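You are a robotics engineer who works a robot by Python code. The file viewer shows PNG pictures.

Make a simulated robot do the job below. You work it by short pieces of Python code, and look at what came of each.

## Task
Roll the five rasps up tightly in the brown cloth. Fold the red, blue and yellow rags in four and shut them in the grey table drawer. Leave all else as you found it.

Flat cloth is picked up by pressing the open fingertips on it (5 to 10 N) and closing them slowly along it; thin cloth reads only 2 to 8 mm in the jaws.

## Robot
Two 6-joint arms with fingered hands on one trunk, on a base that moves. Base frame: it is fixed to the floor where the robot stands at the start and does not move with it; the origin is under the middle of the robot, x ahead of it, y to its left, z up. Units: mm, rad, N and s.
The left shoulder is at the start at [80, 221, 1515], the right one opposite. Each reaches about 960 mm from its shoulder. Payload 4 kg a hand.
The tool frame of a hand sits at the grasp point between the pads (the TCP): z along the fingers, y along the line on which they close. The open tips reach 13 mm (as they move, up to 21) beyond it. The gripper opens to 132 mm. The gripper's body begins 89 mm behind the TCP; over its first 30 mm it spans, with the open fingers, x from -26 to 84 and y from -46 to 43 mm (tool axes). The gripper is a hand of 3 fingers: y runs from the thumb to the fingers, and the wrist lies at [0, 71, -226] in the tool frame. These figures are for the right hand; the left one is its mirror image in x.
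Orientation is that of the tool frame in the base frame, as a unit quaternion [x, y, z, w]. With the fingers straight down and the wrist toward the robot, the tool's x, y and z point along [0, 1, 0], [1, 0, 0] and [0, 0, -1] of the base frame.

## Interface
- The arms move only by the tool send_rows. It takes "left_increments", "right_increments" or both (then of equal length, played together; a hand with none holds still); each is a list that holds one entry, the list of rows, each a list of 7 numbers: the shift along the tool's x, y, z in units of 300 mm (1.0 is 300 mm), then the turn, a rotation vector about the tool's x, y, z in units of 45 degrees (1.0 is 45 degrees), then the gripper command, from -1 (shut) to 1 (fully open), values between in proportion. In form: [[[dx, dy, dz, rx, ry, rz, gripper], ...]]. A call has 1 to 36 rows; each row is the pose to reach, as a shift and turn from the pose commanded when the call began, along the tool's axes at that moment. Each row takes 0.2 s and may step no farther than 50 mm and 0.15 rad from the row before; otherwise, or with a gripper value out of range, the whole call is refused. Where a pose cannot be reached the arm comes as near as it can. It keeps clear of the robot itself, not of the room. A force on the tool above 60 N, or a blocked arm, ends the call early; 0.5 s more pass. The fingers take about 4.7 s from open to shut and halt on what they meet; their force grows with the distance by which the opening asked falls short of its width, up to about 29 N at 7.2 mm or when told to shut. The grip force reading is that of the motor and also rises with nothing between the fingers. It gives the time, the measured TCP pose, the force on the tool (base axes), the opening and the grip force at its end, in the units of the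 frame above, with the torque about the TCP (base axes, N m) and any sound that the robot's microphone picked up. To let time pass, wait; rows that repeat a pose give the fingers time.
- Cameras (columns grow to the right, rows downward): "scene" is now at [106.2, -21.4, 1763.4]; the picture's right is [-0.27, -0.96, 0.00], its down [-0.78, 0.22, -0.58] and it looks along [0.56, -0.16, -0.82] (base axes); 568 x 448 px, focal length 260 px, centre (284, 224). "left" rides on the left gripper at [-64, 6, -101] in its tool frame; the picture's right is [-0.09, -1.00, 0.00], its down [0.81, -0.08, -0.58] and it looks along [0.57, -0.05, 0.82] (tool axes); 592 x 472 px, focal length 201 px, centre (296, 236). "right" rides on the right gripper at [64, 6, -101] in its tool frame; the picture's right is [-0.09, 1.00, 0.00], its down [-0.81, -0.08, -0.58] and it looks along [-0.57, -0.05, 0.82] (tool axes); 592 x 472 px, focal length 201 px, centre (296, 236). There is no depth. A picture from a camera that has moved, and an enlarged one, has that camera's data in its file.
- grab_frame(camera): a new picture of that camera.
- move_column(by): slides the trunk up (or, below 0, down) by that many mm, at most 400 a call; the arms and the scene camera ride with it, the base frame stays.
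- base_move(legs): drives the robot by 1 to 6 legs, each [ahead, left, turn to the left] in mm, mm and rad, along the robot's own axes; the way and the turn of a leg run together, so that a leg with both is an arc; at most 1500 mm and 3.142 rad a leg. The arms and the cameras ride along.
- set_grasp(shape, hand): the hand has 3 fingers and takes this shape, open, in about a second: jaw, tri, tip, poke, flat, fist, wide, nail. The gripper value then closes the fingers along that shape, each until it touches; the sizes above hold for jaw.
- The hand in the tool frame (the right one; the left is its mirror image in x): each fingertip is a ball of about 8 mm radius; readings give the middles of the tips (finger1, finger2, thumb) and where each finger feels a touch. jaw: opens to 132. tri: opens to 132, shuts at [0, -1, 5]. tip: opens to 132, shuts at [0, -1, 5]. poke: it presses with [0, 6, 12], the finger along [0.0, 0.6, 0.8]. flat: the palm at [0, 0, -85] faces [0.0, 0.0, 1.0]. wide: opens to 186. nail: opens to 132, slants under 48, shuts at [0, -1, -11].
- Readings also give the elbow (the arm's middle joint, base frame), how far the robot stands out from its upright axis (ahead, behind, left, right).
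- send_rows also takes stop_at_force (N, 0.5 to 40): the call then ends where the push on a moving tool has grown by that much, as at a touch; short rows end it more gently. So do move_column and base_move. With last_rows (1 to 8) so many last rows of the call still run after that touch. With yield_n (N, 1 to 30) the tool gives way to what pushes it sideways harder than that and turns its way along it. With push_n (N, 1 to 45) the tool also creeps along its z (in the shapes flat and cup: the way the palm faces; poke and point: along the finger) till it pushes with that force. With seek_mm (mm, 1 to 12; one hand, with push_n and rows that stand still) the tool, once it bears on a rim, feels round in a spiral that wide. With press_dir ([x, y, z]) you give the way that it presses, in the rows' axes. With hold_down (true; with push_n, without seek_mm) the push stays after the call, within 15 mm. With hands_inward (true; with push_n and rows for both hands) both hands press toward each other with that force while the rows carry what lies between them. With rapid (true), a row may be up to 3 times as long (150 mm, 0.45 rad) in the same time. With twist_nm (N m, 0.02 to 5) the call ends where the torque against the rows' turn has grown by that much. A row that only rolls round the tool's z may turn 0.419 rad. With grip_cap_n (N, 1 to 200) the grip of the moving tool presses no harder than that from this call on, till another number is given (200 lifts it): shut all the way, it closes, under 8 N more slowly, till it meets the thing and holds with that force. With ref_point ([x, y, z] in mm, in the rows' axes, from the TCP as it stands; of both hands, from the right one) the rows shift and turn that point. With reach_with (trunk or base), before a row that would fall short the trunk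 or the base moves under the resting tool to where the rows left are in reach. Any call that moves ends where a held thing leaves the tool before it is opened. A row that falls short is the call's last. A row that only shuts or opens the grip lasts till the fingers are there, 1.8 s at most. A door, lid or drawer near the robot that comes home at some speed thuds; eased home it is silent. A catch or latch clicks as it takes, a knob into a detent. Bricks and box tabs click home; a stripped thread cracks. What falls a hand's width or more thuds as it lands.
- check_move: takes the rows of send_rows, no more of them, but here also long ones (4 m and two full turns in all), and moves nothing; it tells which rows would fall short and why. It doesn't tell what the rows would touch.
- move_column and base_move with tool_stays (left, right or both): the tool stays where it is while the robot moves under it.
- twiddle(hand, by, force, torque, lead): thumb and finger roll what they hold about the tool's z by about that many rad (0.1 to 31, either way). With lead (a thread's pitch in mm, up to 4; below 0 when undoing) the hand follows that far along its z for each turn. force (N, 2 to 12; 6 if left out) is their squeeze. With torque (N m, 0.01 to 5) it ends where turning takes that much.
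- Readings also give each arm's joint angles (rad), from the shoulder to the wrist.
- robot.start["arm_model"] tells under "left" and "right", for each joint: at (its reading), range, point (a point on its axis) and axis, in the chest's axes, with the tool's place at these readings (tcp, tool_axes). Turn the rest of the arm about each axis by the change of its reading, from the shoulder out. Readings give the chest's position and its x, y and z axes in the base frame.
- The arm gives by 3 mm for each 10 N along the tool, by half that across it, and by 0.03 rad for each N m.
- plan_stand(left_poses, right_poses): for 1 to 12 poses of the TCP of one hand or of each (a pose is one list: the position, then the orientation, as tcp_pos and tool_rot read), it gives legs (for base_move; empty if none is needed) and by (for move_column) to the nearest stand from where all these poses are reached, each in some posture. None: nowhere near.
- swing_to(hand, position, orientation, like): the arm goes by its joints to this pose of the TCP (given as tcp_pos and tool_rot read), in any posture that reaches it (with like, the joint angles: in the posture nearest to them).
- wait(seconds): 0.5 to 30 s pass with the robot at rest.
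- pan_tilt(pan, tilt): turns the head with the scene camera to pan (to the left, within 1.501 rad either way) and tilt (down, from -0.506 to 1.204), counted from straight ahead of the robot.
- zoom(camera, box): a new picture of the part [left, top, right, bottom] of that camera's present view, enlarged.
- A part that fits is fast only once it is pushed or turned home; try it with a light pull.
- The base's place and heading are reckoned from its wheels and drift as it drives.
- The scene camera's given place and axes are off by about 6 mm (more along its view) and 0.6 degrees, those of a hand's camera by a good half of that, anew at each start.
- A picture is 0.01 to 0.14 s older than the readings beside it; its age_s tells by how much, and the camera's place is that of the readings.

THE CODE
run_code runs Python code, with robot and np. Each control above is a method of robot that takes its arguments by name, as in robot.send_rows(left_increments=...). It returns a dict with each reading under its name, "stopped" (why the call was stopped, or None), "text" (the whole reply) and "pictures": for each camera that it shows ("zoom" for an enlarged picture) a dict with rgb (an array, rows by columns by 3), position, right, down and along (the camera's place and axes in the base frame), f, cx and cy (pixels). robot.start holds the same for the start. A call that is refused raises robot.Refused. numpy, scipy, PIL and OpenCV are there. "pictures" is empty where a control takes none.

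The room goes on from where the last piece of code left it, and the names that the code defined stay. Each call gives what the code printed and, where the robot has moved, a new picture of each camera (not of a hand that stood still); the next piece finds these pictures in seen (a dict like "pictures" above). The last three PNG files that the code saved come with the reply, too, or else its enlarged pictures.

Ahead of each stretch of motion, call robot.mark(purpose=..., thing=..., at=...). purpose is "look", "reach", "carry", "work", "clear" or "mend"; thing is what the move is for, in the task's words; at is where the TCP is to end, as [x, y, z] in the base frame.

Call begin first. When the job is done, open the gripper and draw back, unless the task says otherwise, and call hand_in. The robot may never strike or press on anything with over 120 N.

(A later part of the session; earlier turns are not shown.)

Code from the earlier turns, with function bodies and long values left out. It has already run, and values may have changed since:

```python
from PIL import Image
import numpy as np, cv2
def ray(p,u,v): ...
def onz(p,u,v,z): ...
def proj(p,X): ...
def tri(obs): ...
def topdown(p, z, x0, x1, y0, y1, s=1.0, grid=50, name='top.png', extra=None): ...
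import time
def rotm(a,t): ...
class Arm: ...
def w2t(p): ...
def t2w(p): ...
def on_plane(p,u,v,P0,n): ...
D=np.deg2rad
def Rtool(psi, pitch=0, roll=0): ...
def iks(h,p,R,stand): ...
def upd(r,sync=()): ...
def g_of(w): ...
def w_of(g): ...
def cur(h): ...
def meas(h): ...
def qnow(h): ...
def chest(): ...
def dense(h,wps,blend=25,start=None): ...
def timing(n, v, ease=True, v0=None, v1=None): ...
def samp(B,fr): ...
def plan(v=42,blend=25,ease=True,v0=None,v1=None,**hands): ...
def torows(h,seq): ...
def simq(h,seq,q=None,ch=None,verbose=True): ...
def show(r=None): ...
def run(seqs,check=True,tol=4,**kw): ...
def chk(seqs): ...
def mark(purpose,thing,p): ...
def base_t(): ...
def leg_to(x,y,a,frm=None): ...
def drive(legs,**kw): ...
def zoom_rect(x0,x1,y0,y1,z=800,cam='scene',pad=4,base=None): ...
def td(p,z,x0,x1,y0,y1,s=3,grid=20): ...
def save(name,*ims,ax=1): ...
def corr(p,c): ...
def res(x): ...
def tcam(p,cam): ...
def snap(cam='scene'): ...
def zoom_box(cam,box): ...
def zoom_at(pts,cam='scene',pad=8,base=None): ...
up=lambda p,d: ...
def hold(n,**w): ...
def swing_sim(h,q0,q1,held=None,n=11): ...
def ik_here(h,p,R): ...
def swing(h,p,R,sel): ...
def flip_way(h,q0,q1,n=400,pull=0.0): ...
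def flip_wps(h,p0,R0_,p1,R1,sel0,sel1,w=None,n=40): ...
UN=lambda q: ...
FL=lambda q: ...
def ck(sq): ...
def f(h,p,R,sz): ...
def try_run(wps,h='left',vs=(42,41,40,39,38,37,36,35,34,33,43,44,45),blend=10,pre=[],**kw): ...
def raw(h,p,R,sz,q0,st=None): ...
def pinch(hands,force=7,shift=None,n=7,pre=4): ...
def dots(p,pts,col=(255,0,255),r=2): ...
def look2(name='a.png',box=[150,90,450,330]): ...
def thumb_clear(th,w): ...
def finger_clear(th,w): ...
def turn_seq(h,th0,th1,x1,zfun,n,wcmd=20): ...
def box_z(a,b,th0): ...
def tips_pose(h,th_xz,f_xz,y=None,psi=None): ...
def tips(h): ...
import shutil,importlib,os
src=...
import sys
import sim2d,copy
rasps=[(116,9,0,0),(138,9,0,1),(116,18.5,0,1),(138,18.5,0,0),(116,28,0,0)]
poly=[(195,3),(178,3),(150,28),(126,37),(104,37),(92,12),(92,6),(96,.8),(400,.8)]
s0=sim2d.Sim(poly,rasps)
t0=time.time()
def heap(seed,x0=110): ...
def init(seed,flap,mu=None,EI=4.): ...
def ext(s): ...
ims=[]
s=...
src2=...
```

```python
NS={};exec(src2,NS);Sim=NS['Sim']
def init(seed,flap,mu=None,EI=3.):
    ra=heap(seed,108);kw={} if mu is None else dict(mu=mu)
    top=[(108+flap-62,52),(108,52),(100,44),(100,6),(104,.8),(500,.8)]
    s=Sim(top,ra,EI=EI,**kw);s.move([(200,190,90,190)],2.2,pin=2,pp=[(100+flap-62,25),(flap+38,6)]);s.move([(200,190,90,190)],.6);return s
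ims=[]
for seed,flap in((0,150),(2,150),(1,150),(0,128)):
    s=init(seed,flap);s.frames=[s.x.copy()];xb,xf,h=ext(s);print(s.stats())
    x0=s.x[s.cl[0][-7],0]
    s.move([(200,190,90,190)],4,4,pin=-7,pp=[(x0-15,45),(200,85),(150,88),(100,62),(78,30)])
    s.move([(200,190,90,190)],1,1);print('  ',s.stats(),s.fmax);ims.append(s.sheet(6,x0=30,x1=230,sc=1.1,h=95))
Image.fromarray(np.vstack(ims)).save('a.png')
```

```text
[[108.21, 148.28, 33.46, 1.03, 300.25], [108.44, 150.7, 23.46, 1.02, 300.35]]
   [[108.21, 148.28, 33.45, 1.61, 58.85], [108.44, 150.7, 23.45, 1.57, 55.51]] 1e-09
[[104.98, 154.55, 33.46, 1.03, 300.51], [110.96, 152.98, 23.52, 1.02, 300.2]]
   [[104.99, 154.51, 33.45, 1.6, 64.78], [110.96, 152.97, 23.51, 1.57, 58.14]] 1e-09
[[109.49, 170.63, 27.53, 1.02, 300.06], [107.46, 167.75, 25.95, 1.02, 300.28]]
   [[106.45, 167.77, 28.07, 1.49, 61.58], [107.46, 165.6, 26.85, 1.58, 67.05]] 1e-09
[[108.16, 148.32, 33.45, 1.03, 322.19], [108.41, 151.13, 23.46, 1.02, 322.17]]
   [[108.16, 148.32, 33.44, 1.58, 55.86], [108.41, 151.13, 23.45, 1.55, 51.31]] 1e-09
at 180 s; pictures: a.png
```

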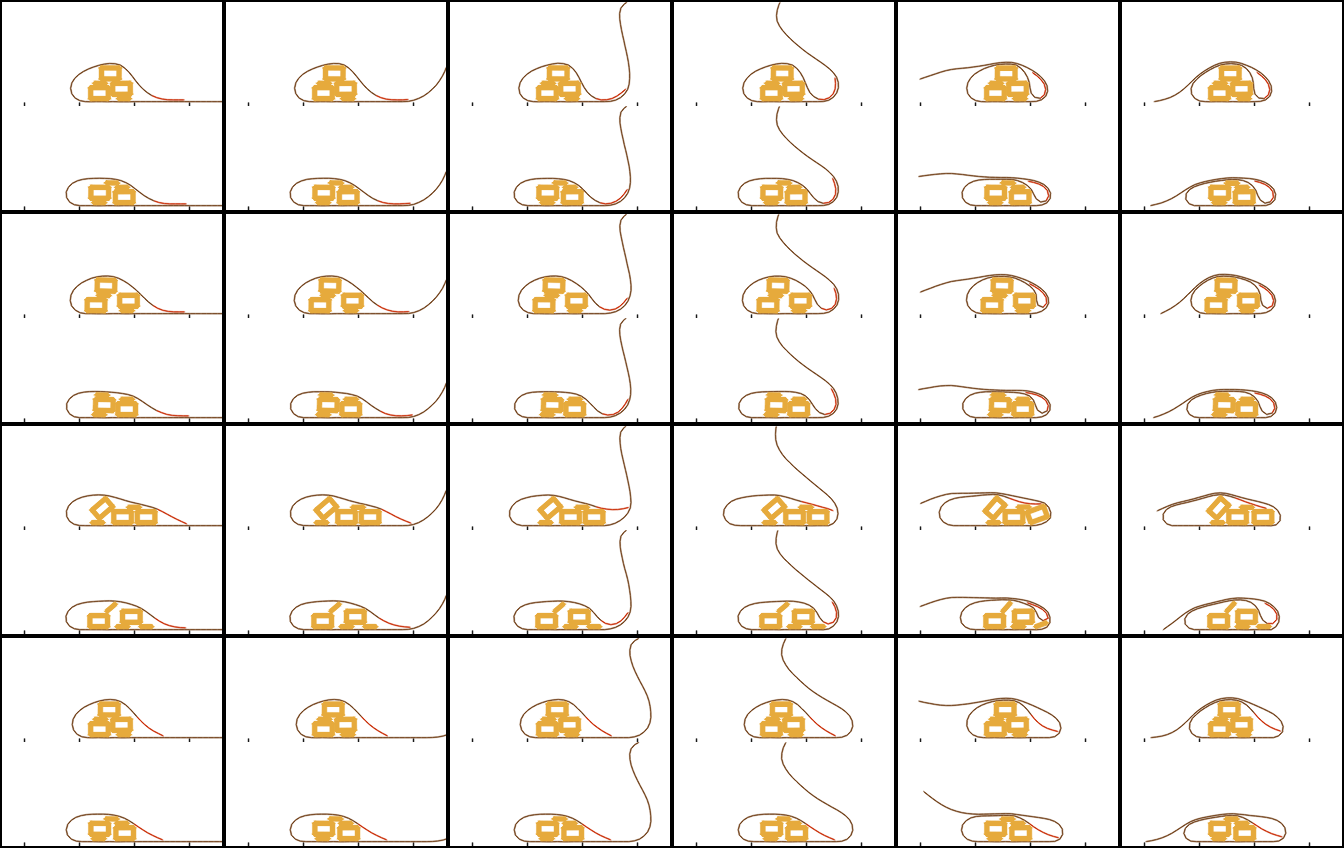

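```python
src3='''
import numpy as np,cv2,copy
from scipy.spatial import cKDTree
DS=5.;NC=69
def unit(poly,rasps,mu,EI):
    """one roll = two cross-sections; the second lies 200 mm higher in the search space only"""
    P=[];rad=[];typ=[];body=[];m=[];wt=[];sec=[];seg=[];spr=[];cl=[];ra=[];rb=[];fi=[]
    poly=np.array(poly,float);L=np.r_[0,np.cumsum(np.linalg.norm(np.diff(poly,axis=0),axis=1))]
    t=np.arange(NC)*DS;c=np.interp(t,L,poly[:,0])+1j*np.interp(t,L,poly[:,1]);b=0
    def add(p,r,ty,mm,w):
        P.append(p);rad.append(r);typ.append(ty);body.append(b);m.append(mm);wt.append(w);sec.append(k);return len(P)-1
    for k in range(2):
        ids=[add(p,.8,0,3e-6,.0022) for p in c];cl.append(ids)
        for i,j in zip(ids[:-1],ids[1:]):seg.append((i,j));spr.append((i,j,DS))
        b+=1;a_=[];b_=[]
        for x,z,a,side in rasps:
            R=np.exp(1j*a)
            if side==k:
                ids=[add(x+1j*z+R*q,2.,1,6e-6,.08) for q in(-8-5j,8-5j,8+5j,-8+5j)]
                for i in range(4):
                    seg.append((ids[i],ids[(i+1)%4]))
                    for j in range(i):spr.append((ids[i],ids[j],abs(P[ids[i]]-P[ids[j]])))
            else:
                ids=[add(x+1j*z+R*q,2.,1,8e-6,.1) for q in(-5,5)];seg.append(tuple(ids));spr.append((ids[0],ids[1],10.))
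            a_.append(ids[0]);b_.append(ids[1]);b+=1
        ra.append(a_);rb.append(b_)
        for d in range(2):
            ids=[add(100+100*d+1j*(190+20*i),r,2,1.5e-5,0) for i,r in enumerate((8,9,10))];seg+=[(ids[0],ids[1]),(ids[1],ids[2])];fi+=ids
        b+=1
    U=dict(z=np.array(P),r=np.array(rad),ty=np.array(typ),body=np.array(body),m=np.array(m),w=np.array(wt),sec=np.array(sec),seg=np.array(seg),spr=np.array(spr),cl=np.array(cl),ra=np.array(ra),rb=np.array(rb),fi=np.array(fi),mu=mu,EI=EI,pose=np.array([200,190,90,190.]),fr=[],fmax=0)
    return U
def hand(p):
    T=p[:,0]+1j*p[:,1];F=p[:,2]+1j*p[:,3];d=T-F;sep=np.abs(d);e=d/sep;u=1j*e;kn=48+.17*(sep-17)-sep/2
    H=np.stack([F,F-e*(.55*(kn-6)+2)+u*15,F-e*(kn-6)+u*47,T,T+e*(.45*kn)+u*16,T+e*kn+u*46],1)
    return np.concatenate([H,H],1).ravel()
def move(Us,paths,dur,shots=0,cap=8.,pin=None,pps=None,jump=False,timed=False):
    K=len(Us);n=len(Us[0]['z']);off=np.arange(K)*n;cat=lambda k:np.concatenate([U[k] for U in Us]);cato=lambda k:np.concatenate([U[k]+o for U,o in zip(Us,off)])
    z=cat('z');r=cat('r');ty=cat('ty');body=cat('body');m=cat('m');w=cat('w');un=np.repeat(np.arange(K),n);sec=cat('sec')+2*un
    seg=cato('seg');spr=np.concatenate([U['spr']+[o,o,0] for U,o in zip(Us,off)]);si=spr[:,0].astype(int);sj=spr[:,1].astype(int);sl=spr[:,2]
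    cl=cato('cl');b0=cl[:,:-2].ravel();kb=np.repeat([U['EI']/DS for U in Us],2*(NC-2));fi=cato('fi')
    ra=np.concatenate([U['ra']+o for U,o in zip(Us,off)],1);rb=np.concatenate([U['rb']+o for U,o in zip(Us,off)],1)
    MU=np.array([[[q['cc'],q['rc'],q['fc']],[q['rc'],q['rr'],1],[q['fc'],1,1]] for q in[U['mu'] for U in Us]]);muT=np.where(ty==2,1.,np.array([U['mu']['ct'] for U in Us])[un])
    sr=np.minimum(r[seg[:,0]],r[seg[:,1]]);N_=len(z);v=np.zeros(N_,complex);dt=3e-4;N=int(dur/dt);im=dt/m;damp=np.where(ty==0,1-6*dt,1-25*dt)
    NT=N//8+2;PT=np.zeros((NT,K,4))
    for i,(U,path) in enumerate(zip(Us,paths)):
        Q=np.array(([] if jump else [U['pose']])+[np.array(p,float) for p in path]);L=np.r_[0,np.cumsum(np.ones(len(Q)-1) if timed else np.abs(np.diff(Q,axis=0)).max(1)+1e-3)]
        for c in range(4):PT[:,i,c]=np.interp(np.linspace(0,1,NT)*L[-1],L,Q[:,c])
    if jump:z[fi]=hand(PT[0])
    if pin is not None:
        pi=cl[:,pin];PP=np.zeros((NT,2*K),complex)
        for i in range(2*K):
            Q=np.r_[z[pi[i]],[a+1j*b for a,b in pps[i//2]]];L=np.r_[0,np.cumsum(np.abs(np.diff(Q)))];u=np.linspace(0,1,NT)*L[-1];PP[:,i]=np.interp(u,L,Q.real)+1j*np.interp(u,L,Q.imag)
    key=np.zeros(0,np.int64);tt=np.zeros(0);Tt=np.zeros(N_);sh=sec*1000j;fmax=np.zeros(len(fi));ns=len(seg)
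    g0=np.nonzero(ty[seg[:,0]]==0)[0];g1=np.nonzero(ty[seg[:,0]]==1)[0];g2=np.nonzero(ty[seg[:,0]]==2)[0];vs=np.nonzero(ty<2)[0];vf=np.nonzero(ty==2)[0];g01=np.r_[g0,g1]
    xy=lambda q:np.c_[q.real,q.imag]
    for k in range(N):
        if k%8==0:tg=hand(PT[k//8+1])
        if k%40==0:
            zz=z+sh;mid=(zz[seg[:,0]]+zz[seg[:,1]])/2;tv=cKDTree(xy(zz[vs]));I=[];J=[]
            for tr,vv,g,R in((tv,vs,g0,6.5),(tv,vs,g1,12.),(tv,vs,g2,27.),(cKDTree(xy(zz[vf])),vf,g01,18.)):
                M=tr.sparse_distance_matrix(cKDTree(xy(mid[g])),R,output_type='ndarray');I.append(vv[M['i']]);J.append(g[M['j']])
            I=np.concatenate(I);J=np.concatenate(J);A=seg[J,0]
            ok=(body[I]!=body[A])|((ty[I]==0)&(np.abs(I-A-.5)>2));I=I[ok];J=J[ok];A=A[ok];B=seg[J,1]
            E=z[B]-z[A];d=z[I]-z[A];t=(d/E).real;ok=(np.abs(d-np.clip(t,0,1)*E)<r[I]+sr[J]+1.8)&((ty[A]>0)|((t>-.35)&(t<1.35))|(ty[I]==2));I=I[ok];J=J[ok]
            nk=I.astype(np.int64)*ns+J;o=np.argsort(nk);nk=nk[o];I=I[o];J=J[o];A=seg[J,0];B=seg[J,1]
            if len(key):p=np.minimum(np.searchsorted(key,nk),len(key)-1);tt=np.where(key[p]==nk,tt[p],0)
            else:tt=np.zeros(len(nk))
            key=nk;RR=r[I]+sr[J];cmu=MU[un[I],ty[I],ty[A]];idx=np.concatenate([I,A,B,si,sj,b0,b0+1,b0+2,ra.ravel(),rb.ravel()])
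        a=z[A];E=z[B]-a;d=z[I]-a;t=np.clip((d/E).real,0,1);d-=t*E;dist=np.abs(d)+1e-9;nn=d/dist
        vA=v[A];rv=(v[I]-vA-(v[B]-vA)*t)*nn.conj();pen=RR-dist
        fn=np.maximum(6.*pen-.0015*rv.real,0)*(pen>0);lim=cmu*fn
        tt=np.minimum(np.maximum(tt-3*dt*rv.imag,-lim),lim);fc=(fn+1j*tt)*nn;fb=-fc*t
        e=z[sj]-z[si];l=np.abs(e);e/=l;fs=(7.*(l-sl)+.0015*((v[sj]-v[si])*e.conj()).real)*e
        zc=z[cl];ee=zc[:,1:]-zc[:,:-1];th=np.angle(ee[:,1:]*ee[:,:-1].conj()).ravel()*kb*(-1j/DS**2);f0=ee[:,:-1].ravel()*th;f2=ee[:,1:].ravel()*th
        er=z[rb]-z[ra];tq=100*np.angle(er[1]/er[0]);fr=(1j*er/np.abs(er)**2*np.array([tq,-tq])).ravel()
        allf=np.concatenate([fc,-fc-fb,fb,fs,-fs,f0,-f0-f2,f2,-fr,fr])
        pen=r-z.imag;ft=np.maximum(6*pen-.0015*v.imag,0)*(pen>0);lim=muT*ft;Tt=np.minimum(np.maximum(Tt-3*dt*v.real,-lim),lim)
        f=np.bincount(idx,allf.real,N_)+Tt+1j*(np.bincount(idx,allf.imag,N_)-w+ft)
        g=2.5*(tg-z[fi]);ag=np.abs(g)+1e-9;f[fi]+=g*np.minimum(1,cap/ag)-.008*v[fi]
        if pin is not None:f[pi]+=(PP[k//8+1]-z[pi])-.002*v[pi]
        if k%100==0:fmax=np.maximum(fmax,ag)
        v=(v+f*im)*damp;z=z+v*dt
        if shots and (k+1)%(N//shots)==0:
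            for i,U in enumerate(Us):U['fr']=U['fr']+[z[i*n:(i+1)*n].copy()]
    for i,U in enumerate(Us):U['z']=z[i*n:(i+1)*n].copy();U['pose']=PT[-1,i].copy();U['fmax']=max(U['fmax'],fmax[12*i:12*i+12].max())
def stats(U):
    o=[]
    for k in range(2):
        p=U['z'][(U['ty']==1)&(U['sec']==k)];c=(p.real.min()+p.real.max())/2+.5j*(p.imag.min()+p.imag.max());q=U['z'][U['cl'][k]];a=np.unwrap(np.angle(q-c))
        hi=q[q.imag>6];lo_,hi_=(hi.real.min(),hi.real.max()) if len(hi) else (0,0)
        wn=np.array([np.ptp(np.unwrap(np.angle(q-x))) for x in p]).min()/6.283
        o.append([p.real.min()-2,p.real.max()+2,p.imag.max()+2,np.ptp(a)/6.283,lo_,hi_,q.imag.max(),q[-1].real,wn])
    return np.array(o)
def draw(U,x,x0=40,x1=260,sc=1.1,h=75):
    out=[]
    for k in range(2):
        im=np.full((int(h*sc),int((x1-x0)*sc),3),255,np.uint8);px=lambda p:(int((p.real-x0)*sc*8),int((h-4-p.imag)*sc*8))
        for gx in range(0,400,50):cv2.line(im,px(gx+0j),px(gx-4j),(0,0,0),1,16,3)
        for (i,j) in U['seg'][::-1]:
            if U['sec'][i]!=k:continue
            col=[(230,0,0) if i-U['cl'][k][0]<5 else (70,40,20),(230,170,60),(90,130,220)][U['ty'][i]]
            cv2.line(im,px(x[i]),px(x[j]),col,max(1,int(1.8*min(U['r'][i],U['r'][j])*sc)),16,3)
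        out.append(im)
    return np.vstack(out)
def sheet(Us,per=7,**kw):
    rows=[]
    for U in Us:
        ims=[np.pad(draw(U,x,**kw),((2,2),(2,2),(0,0))) for x in U['fr']]
        while len(ims)%per:ims.append(ims[0]*0)
        rows+=[np.hstack(ims[i:i+per]) for i in range(0,len(ims),per)]
    return np.vstack(rows)
'''
class _M:pass
SM=_M();exec(src3,SM.__dict__)
def mkpop(n,seed0=0,flap=(140,152)):
    Us=[];fl_=[]
    for i in range(n):
        rg=np.random.default_rng(1000+seed0+i);f_=rg.uniform(*flap);fl_.append(f_)
        mu=dict(fc=rg.uniform(.8,1.2),ct=rg.uniform(.4,.6),cc=rg.uniform(.35,.8),rc=rg.uniform(.35,.7),rr=rg.uniform(.3,.6))
        Us.append(SM.unit([(108+f_-62,52),(108,52),(100,44),(100,6),(104,.8),(500,.8)],heap(seed0+i,108),mu,rg.uniform(1.5,4)))
    H=[[(200,190,90,190)]]*n
    SM.move(Us,H,2.2,pin=2,pps=[[(100+f_-62,25),(f_+38,6)] for f_ in fl_]);SM.move(Us,H,.6,1);return Us
t0=time.time();POP=mkpop(24);print(time.time()-t0)
Image.fromarray(np.vstack([np.hstack([SM.draw(U,U['z'],x0=70,x1=230,h=50) for U in POP[i:i+8]]) for i in(0,8,16)])).save('a.png')
```

```text
3.675713300704956
at 180 s; pictures: a.png
```

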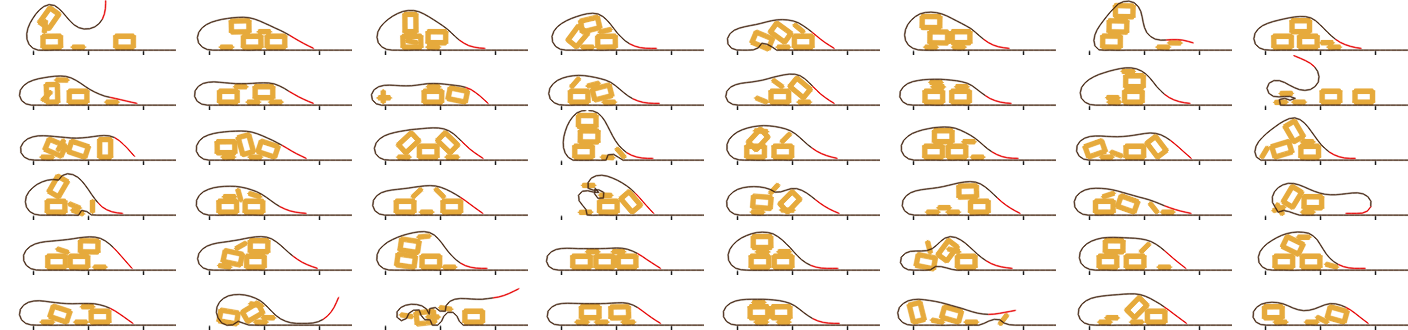

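```python
src4=src3.replace("0,3e-6,.0022","0,4e-6,.0022").replace("1,6e-6,.08","1,1e-5,.08").replace("1,8e-6,.1)","1,1.5e-5,.1)").replace("dt=3e-4","dt=2.6e-4").replace("1-25*dt","1-60*dt").replace("6.*pen-.0015*rv.real","5.*pen-.001*rv.real").replace("tt-3*dt*rv.imag","tt-2.5*dt*rv.imag").replace("(7.*(l-sl)+.0015*","(6.*(l-sl)+.001*")
SM=_M();exec(src4,SM.__dict__)
t0=time.time();POP=mkpop(32);print(time.time()-t0)
def grid(Us,per=8,**kw):
    ims=[np.pad(SM.draw(U,U['z'],**kw),((2,2),(2,2),(0,0))) for U in Us]
    while len(ims)%per:ims.append(ims[0]*0)
    return np.vstack([np.hstack(ims[i:i+per]) for i in range(0,len(ims),per)])
Image.fromarray(grid(POP,x0=70,x1=230,h=50)).save('a.png')
print(np.array([SM.stats(U).mean(0) for U in POP]).round(1))
```

```text
5.461873769760132
[[108.5 149.5  28.4   1.   89.  161.4  30.1 303.9   1. ]
 [108.2 169.2  24.5   1.   87.7 185.7  26.3 302.8   1. ]
 [108.6 153.7  28.4   1.   89.  166.6  29.7 305.6   1. ]
 [107.1 149.9  28.4   1.   89.1 168.2  29.9 308.    1. ]
 [110.4 168.6  28.7   1.   89.6 179.7  29.8 310.2   1. ]
 [108.8 153.7  28.4   1.   89.3 170.7  29.8 309.2   1. ]
 [108.2 149.7  38.8   1.   94.  173.7  40.1 306.    1. ]
 [109.1 168.6  29.5   1.   90.1 179.7  31.1 309.3   1. ]
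 [ 98.5 154.8  33.9   1.   90.8 167.   34.7 308.2   1. ]
 [107.4 150.3  28.4   1.   89.2 166.9  30.1 309.5   1. ]
 [108.8 169.4  25.7   1.   88.7 182.4  26.5 309.    1. ]
 [108.9 151.   36.4   1.   94.9 169.8  38.7 306.7   1. ]
 [107.9 150.6  28.4   1.   89.1 170.2  30.1 306.6   1. ]
 [109.6 168.4  29.5   1.   89.4 179.6  31.1 300.5   1. ]
 [106.5 152.3  31.5   1.   90.6 169.6  32.9 305.    1. ]
 [107.3 149.5  28.4   1.   88.9 165.   30.  305.9   1. ]
 [110.6 169.   24.5   1.   89.2 184.5  26.9 307.5   1. ]
 [108.  152.   31.5   1.   90.5 171.9  33.4 299.2   1. ]
 [108.3 151.9  35.7   1.   92.  166.7  37.  303.1   1. ]
 [109.  168.1  19.5   1.   86.3 181.4  20.9 307.6   1. ]
 [110.4 152.2  28.4   1.   89.2 168.4  29.8 303.3   1. ]
 [107.5 151.   28.5   1.   89.2 170.9  30.3 305.7   1. ]
 [108.1 169.5  29.5   1.   90.5 181.4  31.  310.2   1. ]
 [108.9 153.4  28.4   1.   88.8 168.4  29.6 306.1   1. ]
 [108.2 150.1  28.4   1.   89.5 173.4  30.7 306.4   1. ]
 [108.3 169.5  29.5   1.   89.5 180.1  31.  300.3   1. ]
 [109.3 154.   28.4   1.   89.  174.5  29.5 308.2   1. ]
 [108.9 149.8  33.4   1.   91.3 160.1  35.4 309.9   1. ]
 [109.2 168.4  29.5   1.   89.9 183.1  31.2 300.3   1. ]
 [108.5 153.3  28.4   1.   89.4 172.2  29.8 300.2   1. ]
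 [107.1 150.6  28.4   1.   88.9 166.2  30.  307.2   1. ]
 [108.5 169.6  27.    1.   87.7 181.5  28.  301.8   1. ]]
at 180 s; pictures: a.png
```

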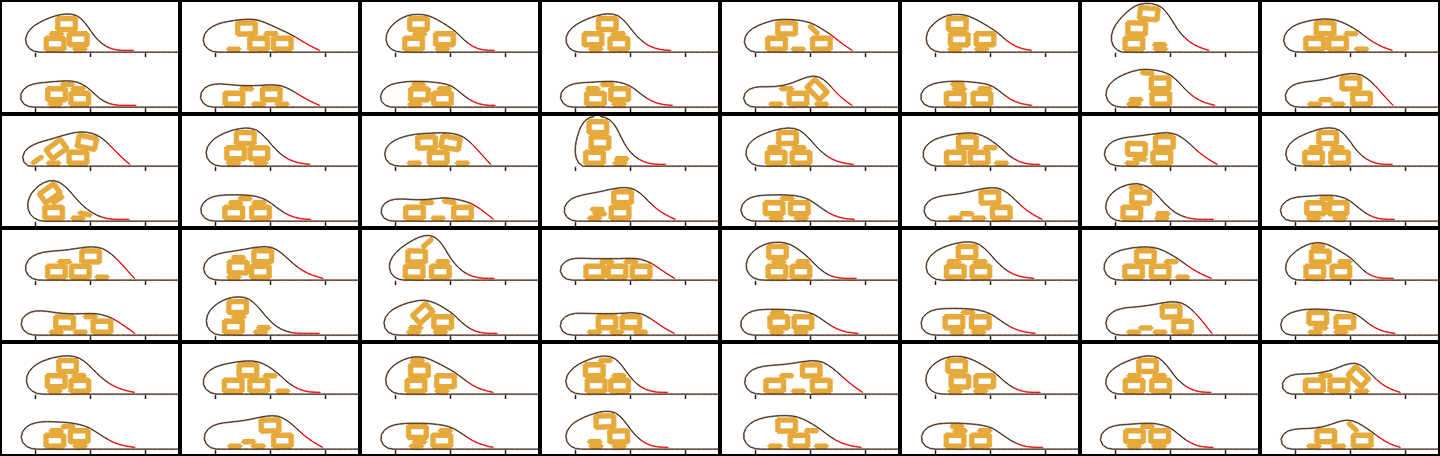

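```python
POP=mkpop(32,flap=(150,166))
def cp(Us):
    out=[]
    for U in Us:
        V=dict(U);V['fr']=[U['z'].copy()];V['fmax']=0;out.append(V)
    return out
def gp(cx,cz,pit,w):
    a=(w+17)/2;c,s=np.cos(D(pit)),np.sin(D(pit));return (cx+a*c,cz-a*s,cx-a*c,cz+a*s)
def mv(Us,path,dur,shots=1,**kw): SM.move(Us,[path]*len(Us),dur,shots,**kw)
Us=cp(POP[:6])
mv(Us,[(180,60,80,60),(180,13,80,11)],.8,0,jump=True)
mv(Us,[gp(135,11,0,14)],1.6)
mv(Us,[gp(125,55,10,14),gp(125,55,35,14)],1.4)
mv(Us,[gp(145,25,35,14)],1.)
mv(Us,[gp(150,14,10,14)],.6)
mv(Us,[gp(150,14,0,70)],1.)
mv(Us,[gp(150,70,0,80)],1.)
Image.fromarray(SM.sheet(Us,x0=60,x1=230,h=85,sc=1.05)).save('a.png');print(np.array([SM.stats(U).mean(0) for U in Us]).round(2))
```

```text
[[ 87.55 157.72  20.13   1.01  74.96 172.53  22.63 255.02   1.  ]
 [ 96.97 159.83  26.84   1.27  86.22 158.85  29.75 275.38   0.89]
 [ 92.16 163.72  27.4    1.03  82.33 183.65  32.08 266.18   0.82]
 [ 89.59 156.45  26.6    1.05  81.91 158.99  28.23 276.54   1.  ]
 [114.25 184.29  26.91   1.33 106.18 188.07  28.53 284.91   0.77]
 [109.14 163.12  31.61   1.13  92.4  174.6   33.25 271.28   1.  ]]
at 180 s; pictures: a.png
```

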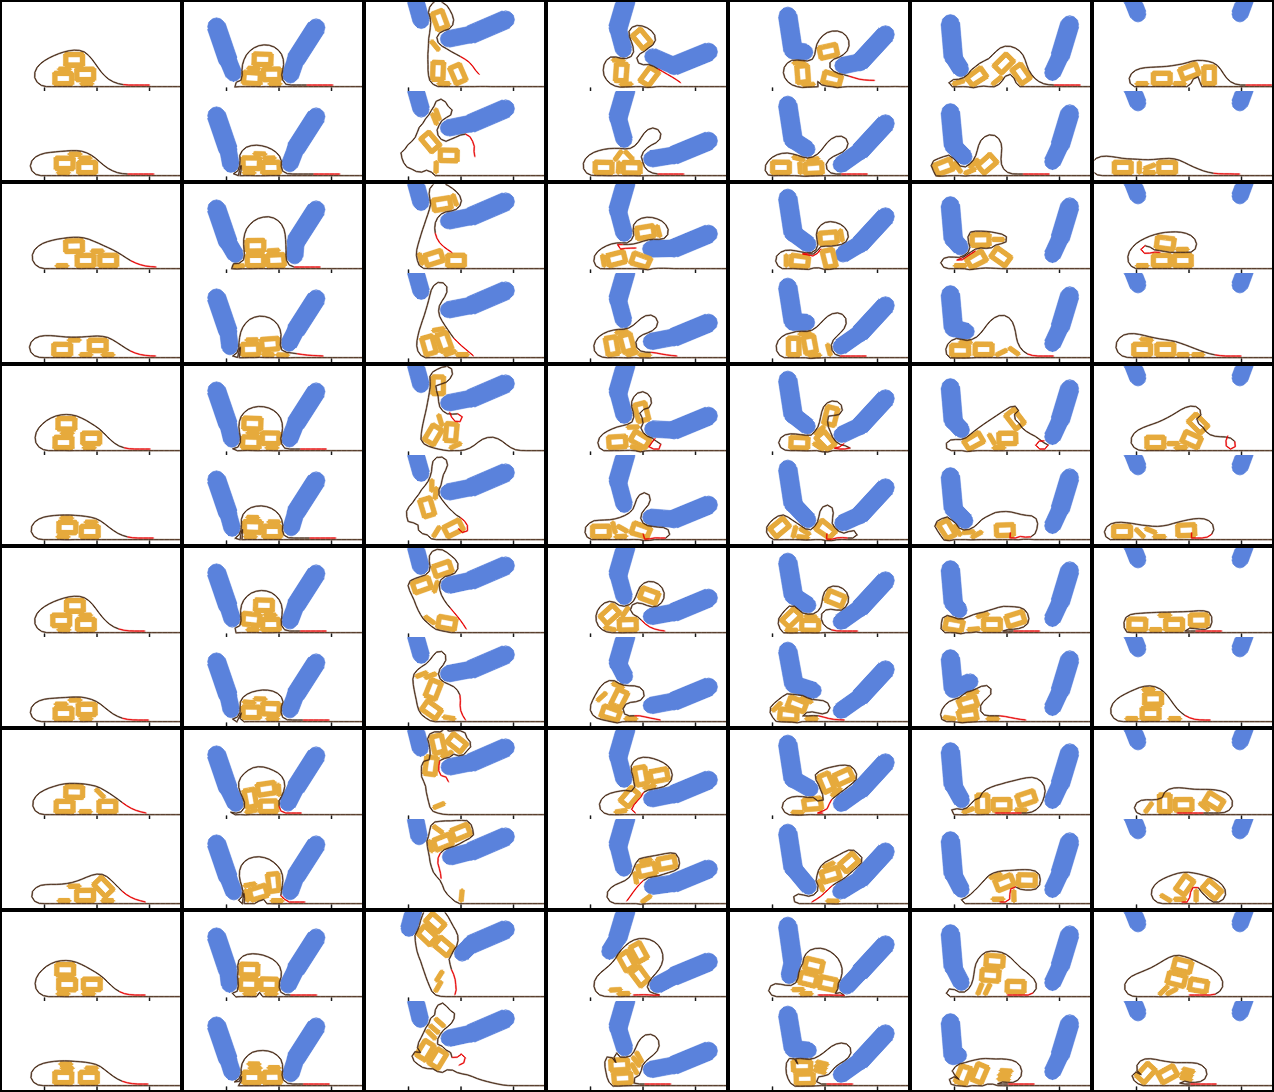

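```python
Us=cp(POP[:6]);H=[(200,190,90,190)]
def pinmv(Us,pp,dur,shots=1,pin=-7): SM.move(Us,[[tuple(U['pose'])] for U in Us],dur,shots,pin=pin,pps=[pp]*len(Us))
pinmv(Us,[(245,45),(190,95),(140,112)],2)
pinmv(Us,[(80,115),(40,95)],2,2)
pinmv(Us,[(10,50),(5,20)],1.2)
mv(Us,H,1)
Image.fromarray(SM.sheet(Us,per=6,x0=-20,x1=200,h=85,sc=1.0)).save('a.png');print(np.array([SM.stats(U).mean(0) for U in Us]).round(2))
UE=cp(Us)
```

```text
[[ 77.34 130.67  23.58   1.3   47.82 136.03  34.12   6.58   1.1 ]
 [ 80.96 123.54  30.75   1.15  14.56 127.56  31.93 -12.01   1.01]
 [ 82.8  131.97  29.56   1.33  49.52 136.21  35.17   5.7    1.11]
 [ 87.92 136.26  26.43   1.38  52.74 139.02  34.63   6.25   1.14]
 [ 82.45 133.25  33.91   1.07  37.27 136.75  34.88  -1.34   1.02]
 [ 86.18 133.09  30.09   1.41  56.34 139.21  36.67   9.93   1.18]]
at 180 s; pictures: a.png
```

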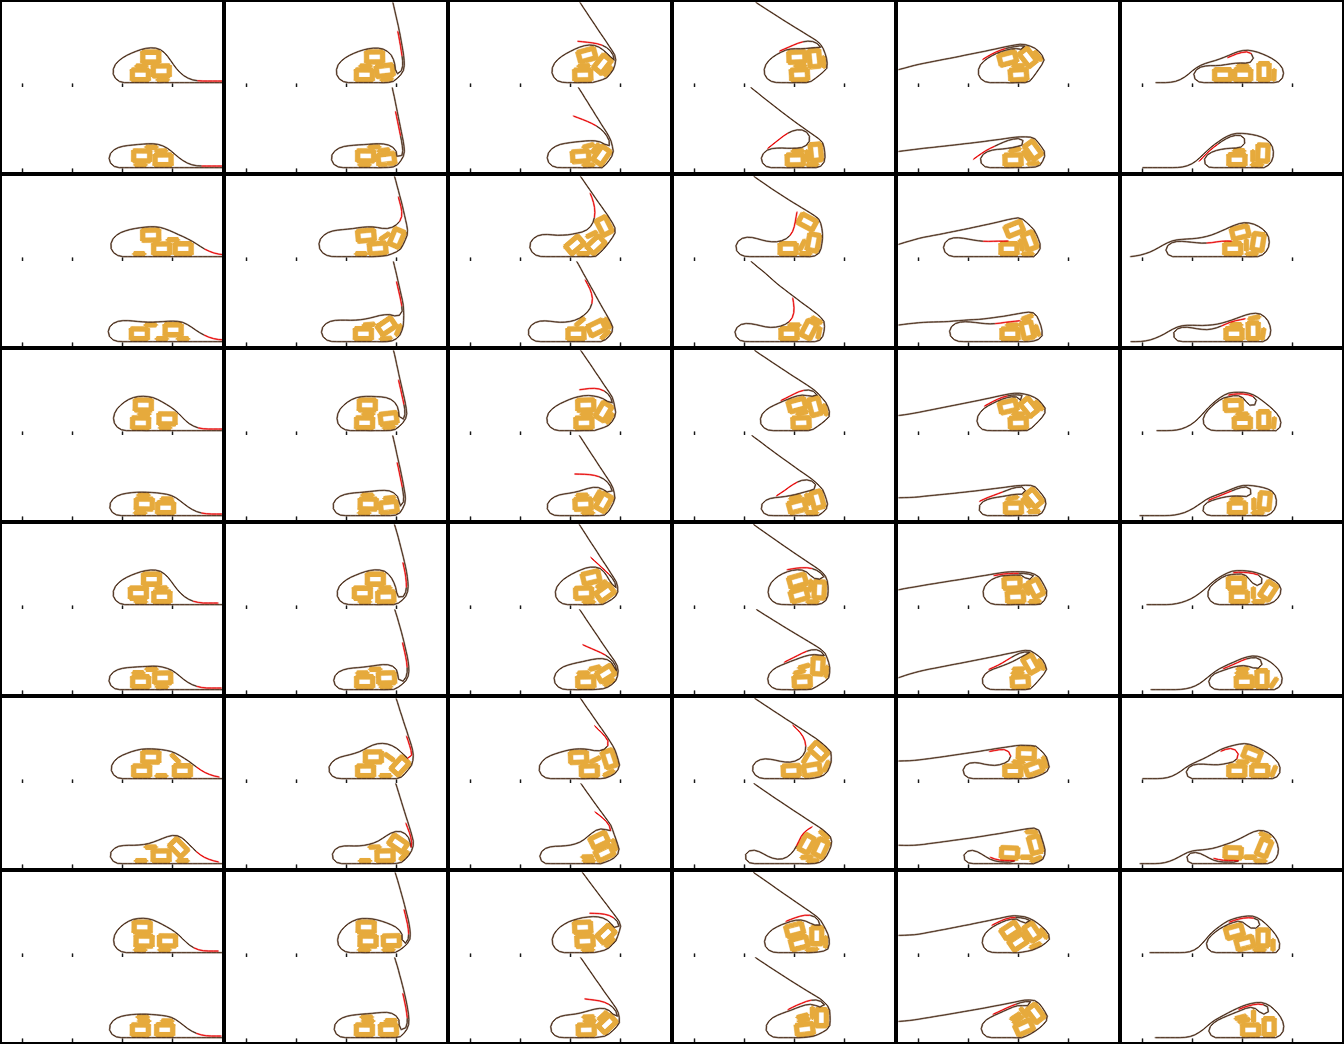

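```python
def mkpop2(n,seed0=0,flap=(150,166),EI=(.8,2.5),pull=38):
    Us=[];fl_=[]
    for i in range(n):
        rg=np.random.default_rng(1000+seed0+i);f_=rg.uniform(*flap);fl_.append(f_)
        mu=dict(fc=rg.uniform(.8,1.2),ct=rg.uniform(.4,.6),cc=rg.uniform(.35,.8),rc=rg.uniform(.35,.7),rr=rg.uniform(.3,.6))
        Us.append(SM.unit([(108+f_-62,52),(108,52),(100,44),(100,6),(104,.8),(500,.8)],heap(seed0+i,108),mu,rg.uniform(*EI)))
    H=[[(200,190,90,190)]]*n
    SM.move(Us,H,2.2,pin=2,pps=[[(100+f_-62,28),(f_+pull,max(6,150-f_))] for f_ in fl_]);SM.move(Us,H,.8,1);return Us
def fixwp(W):
    out=[]
    for cx,cz,pit,w in W:
        pit=np.clip(pit,-45,55);w=np.clip(w,0,130);c,s=np.cos(D(pit)),np.sin(D(pit));a=(w+17)/2
        lo=max(8+a*abs(s),-16*c+(a+11)*abs(s)+9,-46*c+(48+.17*w)*abs(s)+11)
        out.append(gp(cx,max(cz,lo),pit,w))
    return out
def score(U):
    sc=0
    for k,st in enumerate(SM.stats(U)):
        q=U['z'][U['cl'][k]];p=U['z'][(U['ty']==1)&(U['sec']==k)];c=p.mean();a=np.unwrap(np.angle(q-c))
        i0=np.argmin(a*np.sign(a[-1]-a[0]));net=abs(a[-1]-a[0])/6.283
        up_=np.nonzero(q.imag>8)[0];fl_=q[:up_[0]+2] if len(up_) else q[:1]
        over=(st[1]-fl_.real.min())/40      # how far the flap's low part reaches under the rasps
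        sc+=min(st[3],1.5)+.25*np.clip(over,-.6,1)+.3*min(net,1.5)-.006*max(0,st[5]-st[4]-50)-1.0*max(0,.98-st[8])
    return sc/2-.004*max(0,U['fmax']-20)
def rollout(cands,base,dur=4.5,shots=0):
    Us=[V for W in cands for V in cp(base)];P=[fixwp(W) for W in cands for _ in base]
    P=[[(p[0][0],p[0][1]+45,p[0][2],p[0][3]+45)]+p for p in P]
    SM.move(Us,P,dur,shots,jump=True,timed=True)
    SM.move(Us,[[(p[-1][0]+8,p[-1][1]+60,p[-1][2],p[-1][3]+60)] for p in P],.9,1 if shots else 0)
    return Us
def cem(mean,sig,pop,gens,nc=30,nu=3,sc=score,dur=4.5,tmax=200,seed=0):
    rg=np.random.default_rng(seed);t0=time.time()
    for g in range(gens):
        base=[pop[i] for i in rg.choice(len(pop),nu,replace=False)]
        Z=rg.normal(size=(nc,)+mean.shape);Z=(Z+.7*np.cumsum(rg.normal(size=Z.shape),1)/np.sqrt(np.arange(1,len(mean)+1))[None,:,None])/1.22;Z[0]=0
        C=mean+Z*sig;Us=rollout(C,base,dur);S_=np.nan_to_num(np.array([sc(U) for U in Us]),nan=-1).reshape(nc,nu).mean(1)
        o=np.argsort(-S_)[:7];w=np.log(7.5/np.arange(1,8));w/=w.sum();new=np.tensordot(w,C[o],1)
        sig=np.sqrt(.85*sig**2+.15*np.tensordot(w,(C[o]-mean)**2,1));mean=new
        print(g,'mean',round(S_[0],2),'best',np.round(S_[o[:3]],2),'avg',round(S_.mean(),2),round(time.time()-t0))
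        if time.time()-t0>tmax:break
    return mean,sig
POP=mkpop2(24)
m1=np.array([[130,25,-10,75],[135,18,-15,42],[143,20,15,38],[158,26,35,40],[178,26,35,50],[198,24,25,55],[215,30,15,60]],float);s1=np.tile([8,5,14,10.],(7,1))
m1,s1=cem(m1,s1,POP,20,tmax=170);print(m1.round())
```

```text
0 mean 1.21 best [1.42 1.4  1.34] avg 1.2 33
1 mean 1.25 best [1.25 1.23 1.21] avg 1.11 69
2 mean 1.23 best [1.23 1.23 1.21] avg 1.07 102
3 mean 1.32 best [1.32 1.3  1.25] avg 1.13 136
4 mean 1.31 best [1.31 1.26 1.26] avg 1.14 168
5 mean 1.44 best [1.47 1.44 1.44] avg 1.27 201
[[128.  25. -19.  77.]
 [136.  15. -25.  37.]
 [139.  21. -13.  32.]
 [160.  27.  27.  27.]
 [186.  29.  34.  34.]
 [196.  27.  15.  46.]
 [220.  31.   7.  42.]]
at 180 s; pictures: none, as the robot has not moved
```

```python
m1,s1=cem(m1,s1,POP,20,tmax=480,seed=1);print(m1.round(),s1.round(1))
Us=rollout([m1],POP[:6],shots=7)
Image.fromarray(SM.sheet(Us,per=9,x0=75,x1=235,h=65,sc=1.0)).save('a.png');print(np.array([SM.stats(U).mean(0) for U in Us]).round(2))
```

```text
0 mean 1.48 best [1.55 1.48 1.48] avg 1.27 39
1 mean 1.25 best [1.29 1.27 1.26] avg 1.16 76
2 mean 1.64 best [1.64 1.56 1.51] avg 1.32 114
3 mean 1.43 best [1.46 1.43 1.42] avg 1.25 150
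4 mean 1.37 best [1.54 1.53 1.47] avg 1.35 185
5 mean 1.37 best [1.57 1.49 1.47] avg 1.34 219
6 mean 1.45 best [1.56 1.46 1.45] avg 1.29 255
7 mean 1.43 best [1.43 1.43 1.41] avg 1.24 289
8 mean 1.46 best [1.48 1.46 1.4 ] avg 1.29 324
9 mean 1.44 best [1.57 1.56 1.54] avg 1.36 360
10 mean 1.56 best [1.56 1.52 1.5 ] avg 1.34 396
11 mean 1.71 best [1.71 1.66 1.63] avg 1.45 433
12 mean 1.35 best [1.52 1.51 1.46] avg 1.29 469
13 mean 1.59 best [1.61 1.59 1.53] avg 1.39 506
[[125.  15. -26.  91.]
 [128.   7. -26.  43.]
 [136.  12. -18.  37.]
 [164.  25.  10.  28.]
 [207.  24.  31.  47.]
 [204.  24.  21.  33.]
 [245.  28.  14.  43.]] [[3.8 2.9 7.8 5.4]
 [4.2 3.8 8.  6.7]
 [5.6 2.7 6.7 4.8]
 [4.9 2.6 6.3 5.7]
 [6.1 2.3 7.3 6. ]
 [5.4 3.5 7.  6. ]
 [6.8 3.1 8.5 6.8]]
[[165.03 233.34  20.26   1.13 161.71 241.69  21.34 309.18   1.  ]
 [149.96 219.16  19.53   1.03 143.28 246.44  21.19 306.55   1.  ]
 [164.16 239.76  22.23   1.13 160.88 245.69  23.61 302.54   1.  ]
 [174.56 240.82  29.99   1.27 170.07 244.79  30.91 321.09   1.01]
 [188.02 248.51  28.99   1.29 178.45 266.11  30.1  318.44   1.01]
 [209.28 253.19  41.01   1.24 199.1  257.92  42.28 357.5    1.1 ]]
at 180 s; pictures: a.png
```

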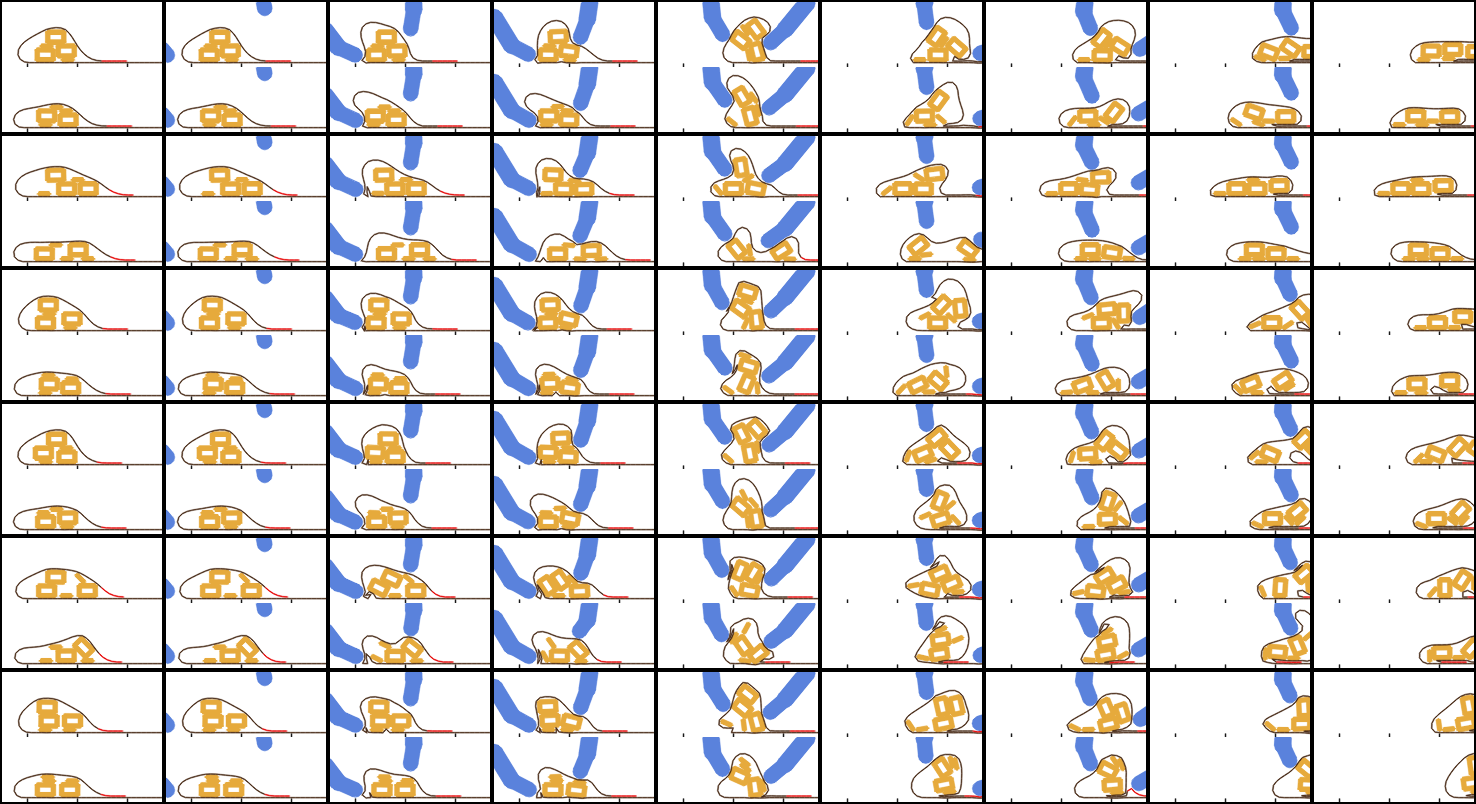

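```python
def noose(Us,hf=10,x0=185,x1=132,xt=285,shots=2):
    mv(Us,[(xt,60,x0,60),(xt,7.3,x0,hf)],.7,0,jump=True)
    mv(Us,[(xt,7.3,x1,hf)],1.6,shots)
    mv(Us,[(xt,7.3,x1+8,hf+2),(xt,60,x1+20,60)],.9,1)
Us=cp(POP[:4]);noose(Us,9.5,x1=128);U2=cp(POP[:4]);noose(U2,13,x1=128)
Image.fromarray(np.hstack([SM.sheet(Us,per=4,x0=50,x1=220,h=60,sc=1.05),SM.sheet(U2,per=4,x0=50,x1=220,h=60,sc=1.05)])).save('a.png');print(np.array([SM.stats(U).mean(0) for U in Us+U2]).round(2),[round(U['fmax'],1) for U in Us+U2])
```

```text
[[ 79.49 120.21  28.45   1.03  64.38 131.17  30.25 289.57   1.  ]
 [ 72.63 123.62  25.06   1.02  63.23 136.03  26.56 286.55   1.  ]
 [ 79.55 120.07  28.44   1.03  65.84 132.05  29.98 291.63   1.  ]
 [ 82.44 125.33  28.28   1.02  68.49 146.87  29.97 278.34   1.  ]
 [ 79.4  121.88  28.45   1.04  72.18 131.09  30.34 290.41   1.  ]
 [ 68.59 122.47  26.65   1.02  61.19 132.92  27.57 288.58   1.  ]
 [ 79.47 121.73  28.45   1.04  71.1  129.47  30.13 292.68   1.  ]
 [ 79.46 121.92  28.3    1.04  72.69 128.    30.19 295.71   1.  ]] [np.float64(4.0), np.float64(7.0), np.float64(4.1), np.float64(17.7), np.float64(3.8), np.float64(3.9), np.float64(3.9), np.float64(3.9)]
at 180 s; pictures: a.png
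```

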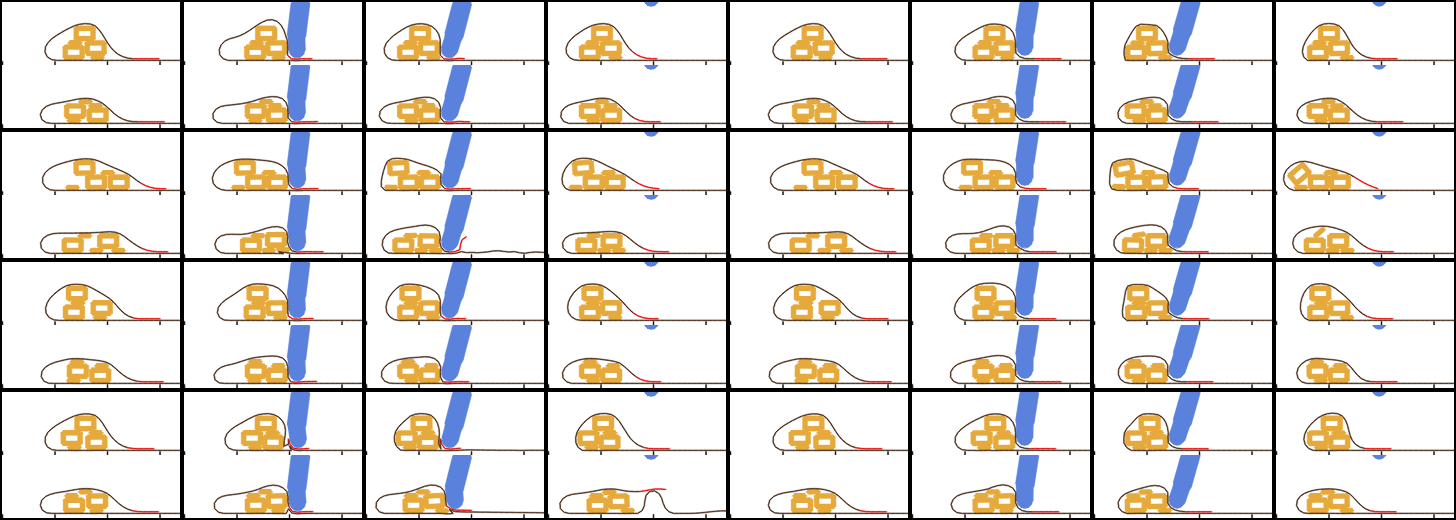

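```python
POP=mkpop2(36,flap=(152,170));PN=cp(POP)
rg=np.random.default_rng(0);hf=rg.uniform(9.7,11,len(PN));x1=rg.uniform(104,111,len(PN))
SM.move(PN,[[(255,60,185,60),(255,7.3,185,h_)] for h_ in hf],.7,jump=True)
SM.move(PN,[[(255,7.3,x,h_)] for h_,x in zip(hf,x1)],2.2,1)
SM.move(PN,[[(255,7.3,x+8,h_+2),(255,60,x+20,60)] for h_,x in zip(hf,x1)],1.1,1)
Image.fromarray(grid(PN,per=9,x0=30,x1=170,h=50)).save('a.png');print(np.array([SM.stats(U).mean(0) for U in PN]).round(1))
```

```text
[[ 61.  101.1  28.5   1.   56.3 113.2  30.4 286.1   1. ]
 [ 53.4 107.3  27.2   1.   49.6 121.7  28.2 282.7   1. ]
 [ 65.7 105.8  28.4   1.   59.3 118.5  30.3 287.6   1. ]
 [ 61.3 102.4  28.3   1.   56.6 118.3  30.1 285.    1. ]
 [ 56.  107.5  27.5   1.   52.6 119.4  29.5 292.6   1. ]
 [ 59.2 104.1  29.3   1.   53.5 114.3  30.2 287.1   1. ]
 [ 69.4 103.8  38.2   1.1  64.4 115.5  40.9 288.1   1. ]
 [ 54.5 105.5  30.4   1.   51.5 115.1  31.9 292.2   1. ]
 [ 51.6 106.1  24.5   1.   47.7 117.9  26.2 290.4   1. ]
 [ 62.3 104.7  28.8   1.   56.6 113.8  30.8 294.2   1. ]
 [ 53.6 107.6  27.6   1.   49.9 119.   29.  290.1   1. ]
 [ 66.7 101.5  36.4   1.   58.8 114.8  38.9 290.3   1. ]
 [ 58.9 100.6  28.4   1.   54.3 113.9  30.4 289.6   1. ]
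 [ 56.2 107.2  30.1   1.   53.1 116.6  31.8 279.5   1. ]
 [ 64.3 103.8  31.7   1.   57.8 113.5  33.5 287.3   1. ]
 [ 58.2  99.4  28.5   1.   54.5 112.5  30.3 288.9   1. ]
 [ 56.3 107.3  24.5   1.   51.5 121.9  26.8 290.2   1. ]
 [ 62.   99.6  31.4   1.   55.6 116.9  33.8 278.3   1. ]
 [ 63.5 103.3  36.4   1.   58.2 113.6  37.8 279.9   1. ]
 [ 47.7 101.7  19.5   1.   42.2 112.1  21.6 279.7   1. ]
 [ 61.  103.9  29.6   1.   55.8 116.5  30.6 284.    1. ]
 [ 61.4 102.5  28.5   1.   56.3 118.2  30.4 289.6   1. ]
 [ 55.2 106.2  30.    1.   51.  114.5  31.4 293.5   1. ]
 [ 59.2 101.8  28.4   1.   54.6 111.2  30.5 283.1   1. ]
 [ 60.4 102.   28.4   1.   56.  115.4  30.5 289.    1. ]
 [ 54.9 105.9  29.9   1.   50.  115.1  31.3 279.1   1. ]
 [ 59.8 101.1  28.4   1.   53.2 114.5  30.4 287.3   1. ]
 [ 63.5 105.   37.    1.   57.4 115.9  37.9 287.4   1. ]
 [ 52.3 105.9  29.3   1.   47.1 120.2  30.5 277.3   1. ]
 [ 60.1 105.4  29.    1.   55.  116.7  29.9 278.5   1. ]
 [ 60.6 103.3  28.5   1.   55.1 114.7  30.3 283.7   1. ]
 [ 54.9 107.3  27.5   1.   48.5 122.2  28.9 269.1   1. ]
 [ 60.9 102.5  28.4   1.   56.9 114.1  30.4 270.6   1. ]
 [ 66.4 101.1  38.2   1.1  60.2 113.8  40.9 278.    1. ]
 [ 51.6 106.6  27.    1.   48.4 119.9  27.9 272.1   1. ]
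 [ 62.5 104.2  28.5   1.   56.4 117.8  30.4 288.4   1. ]]
at 180 s; pictures: a.png
```

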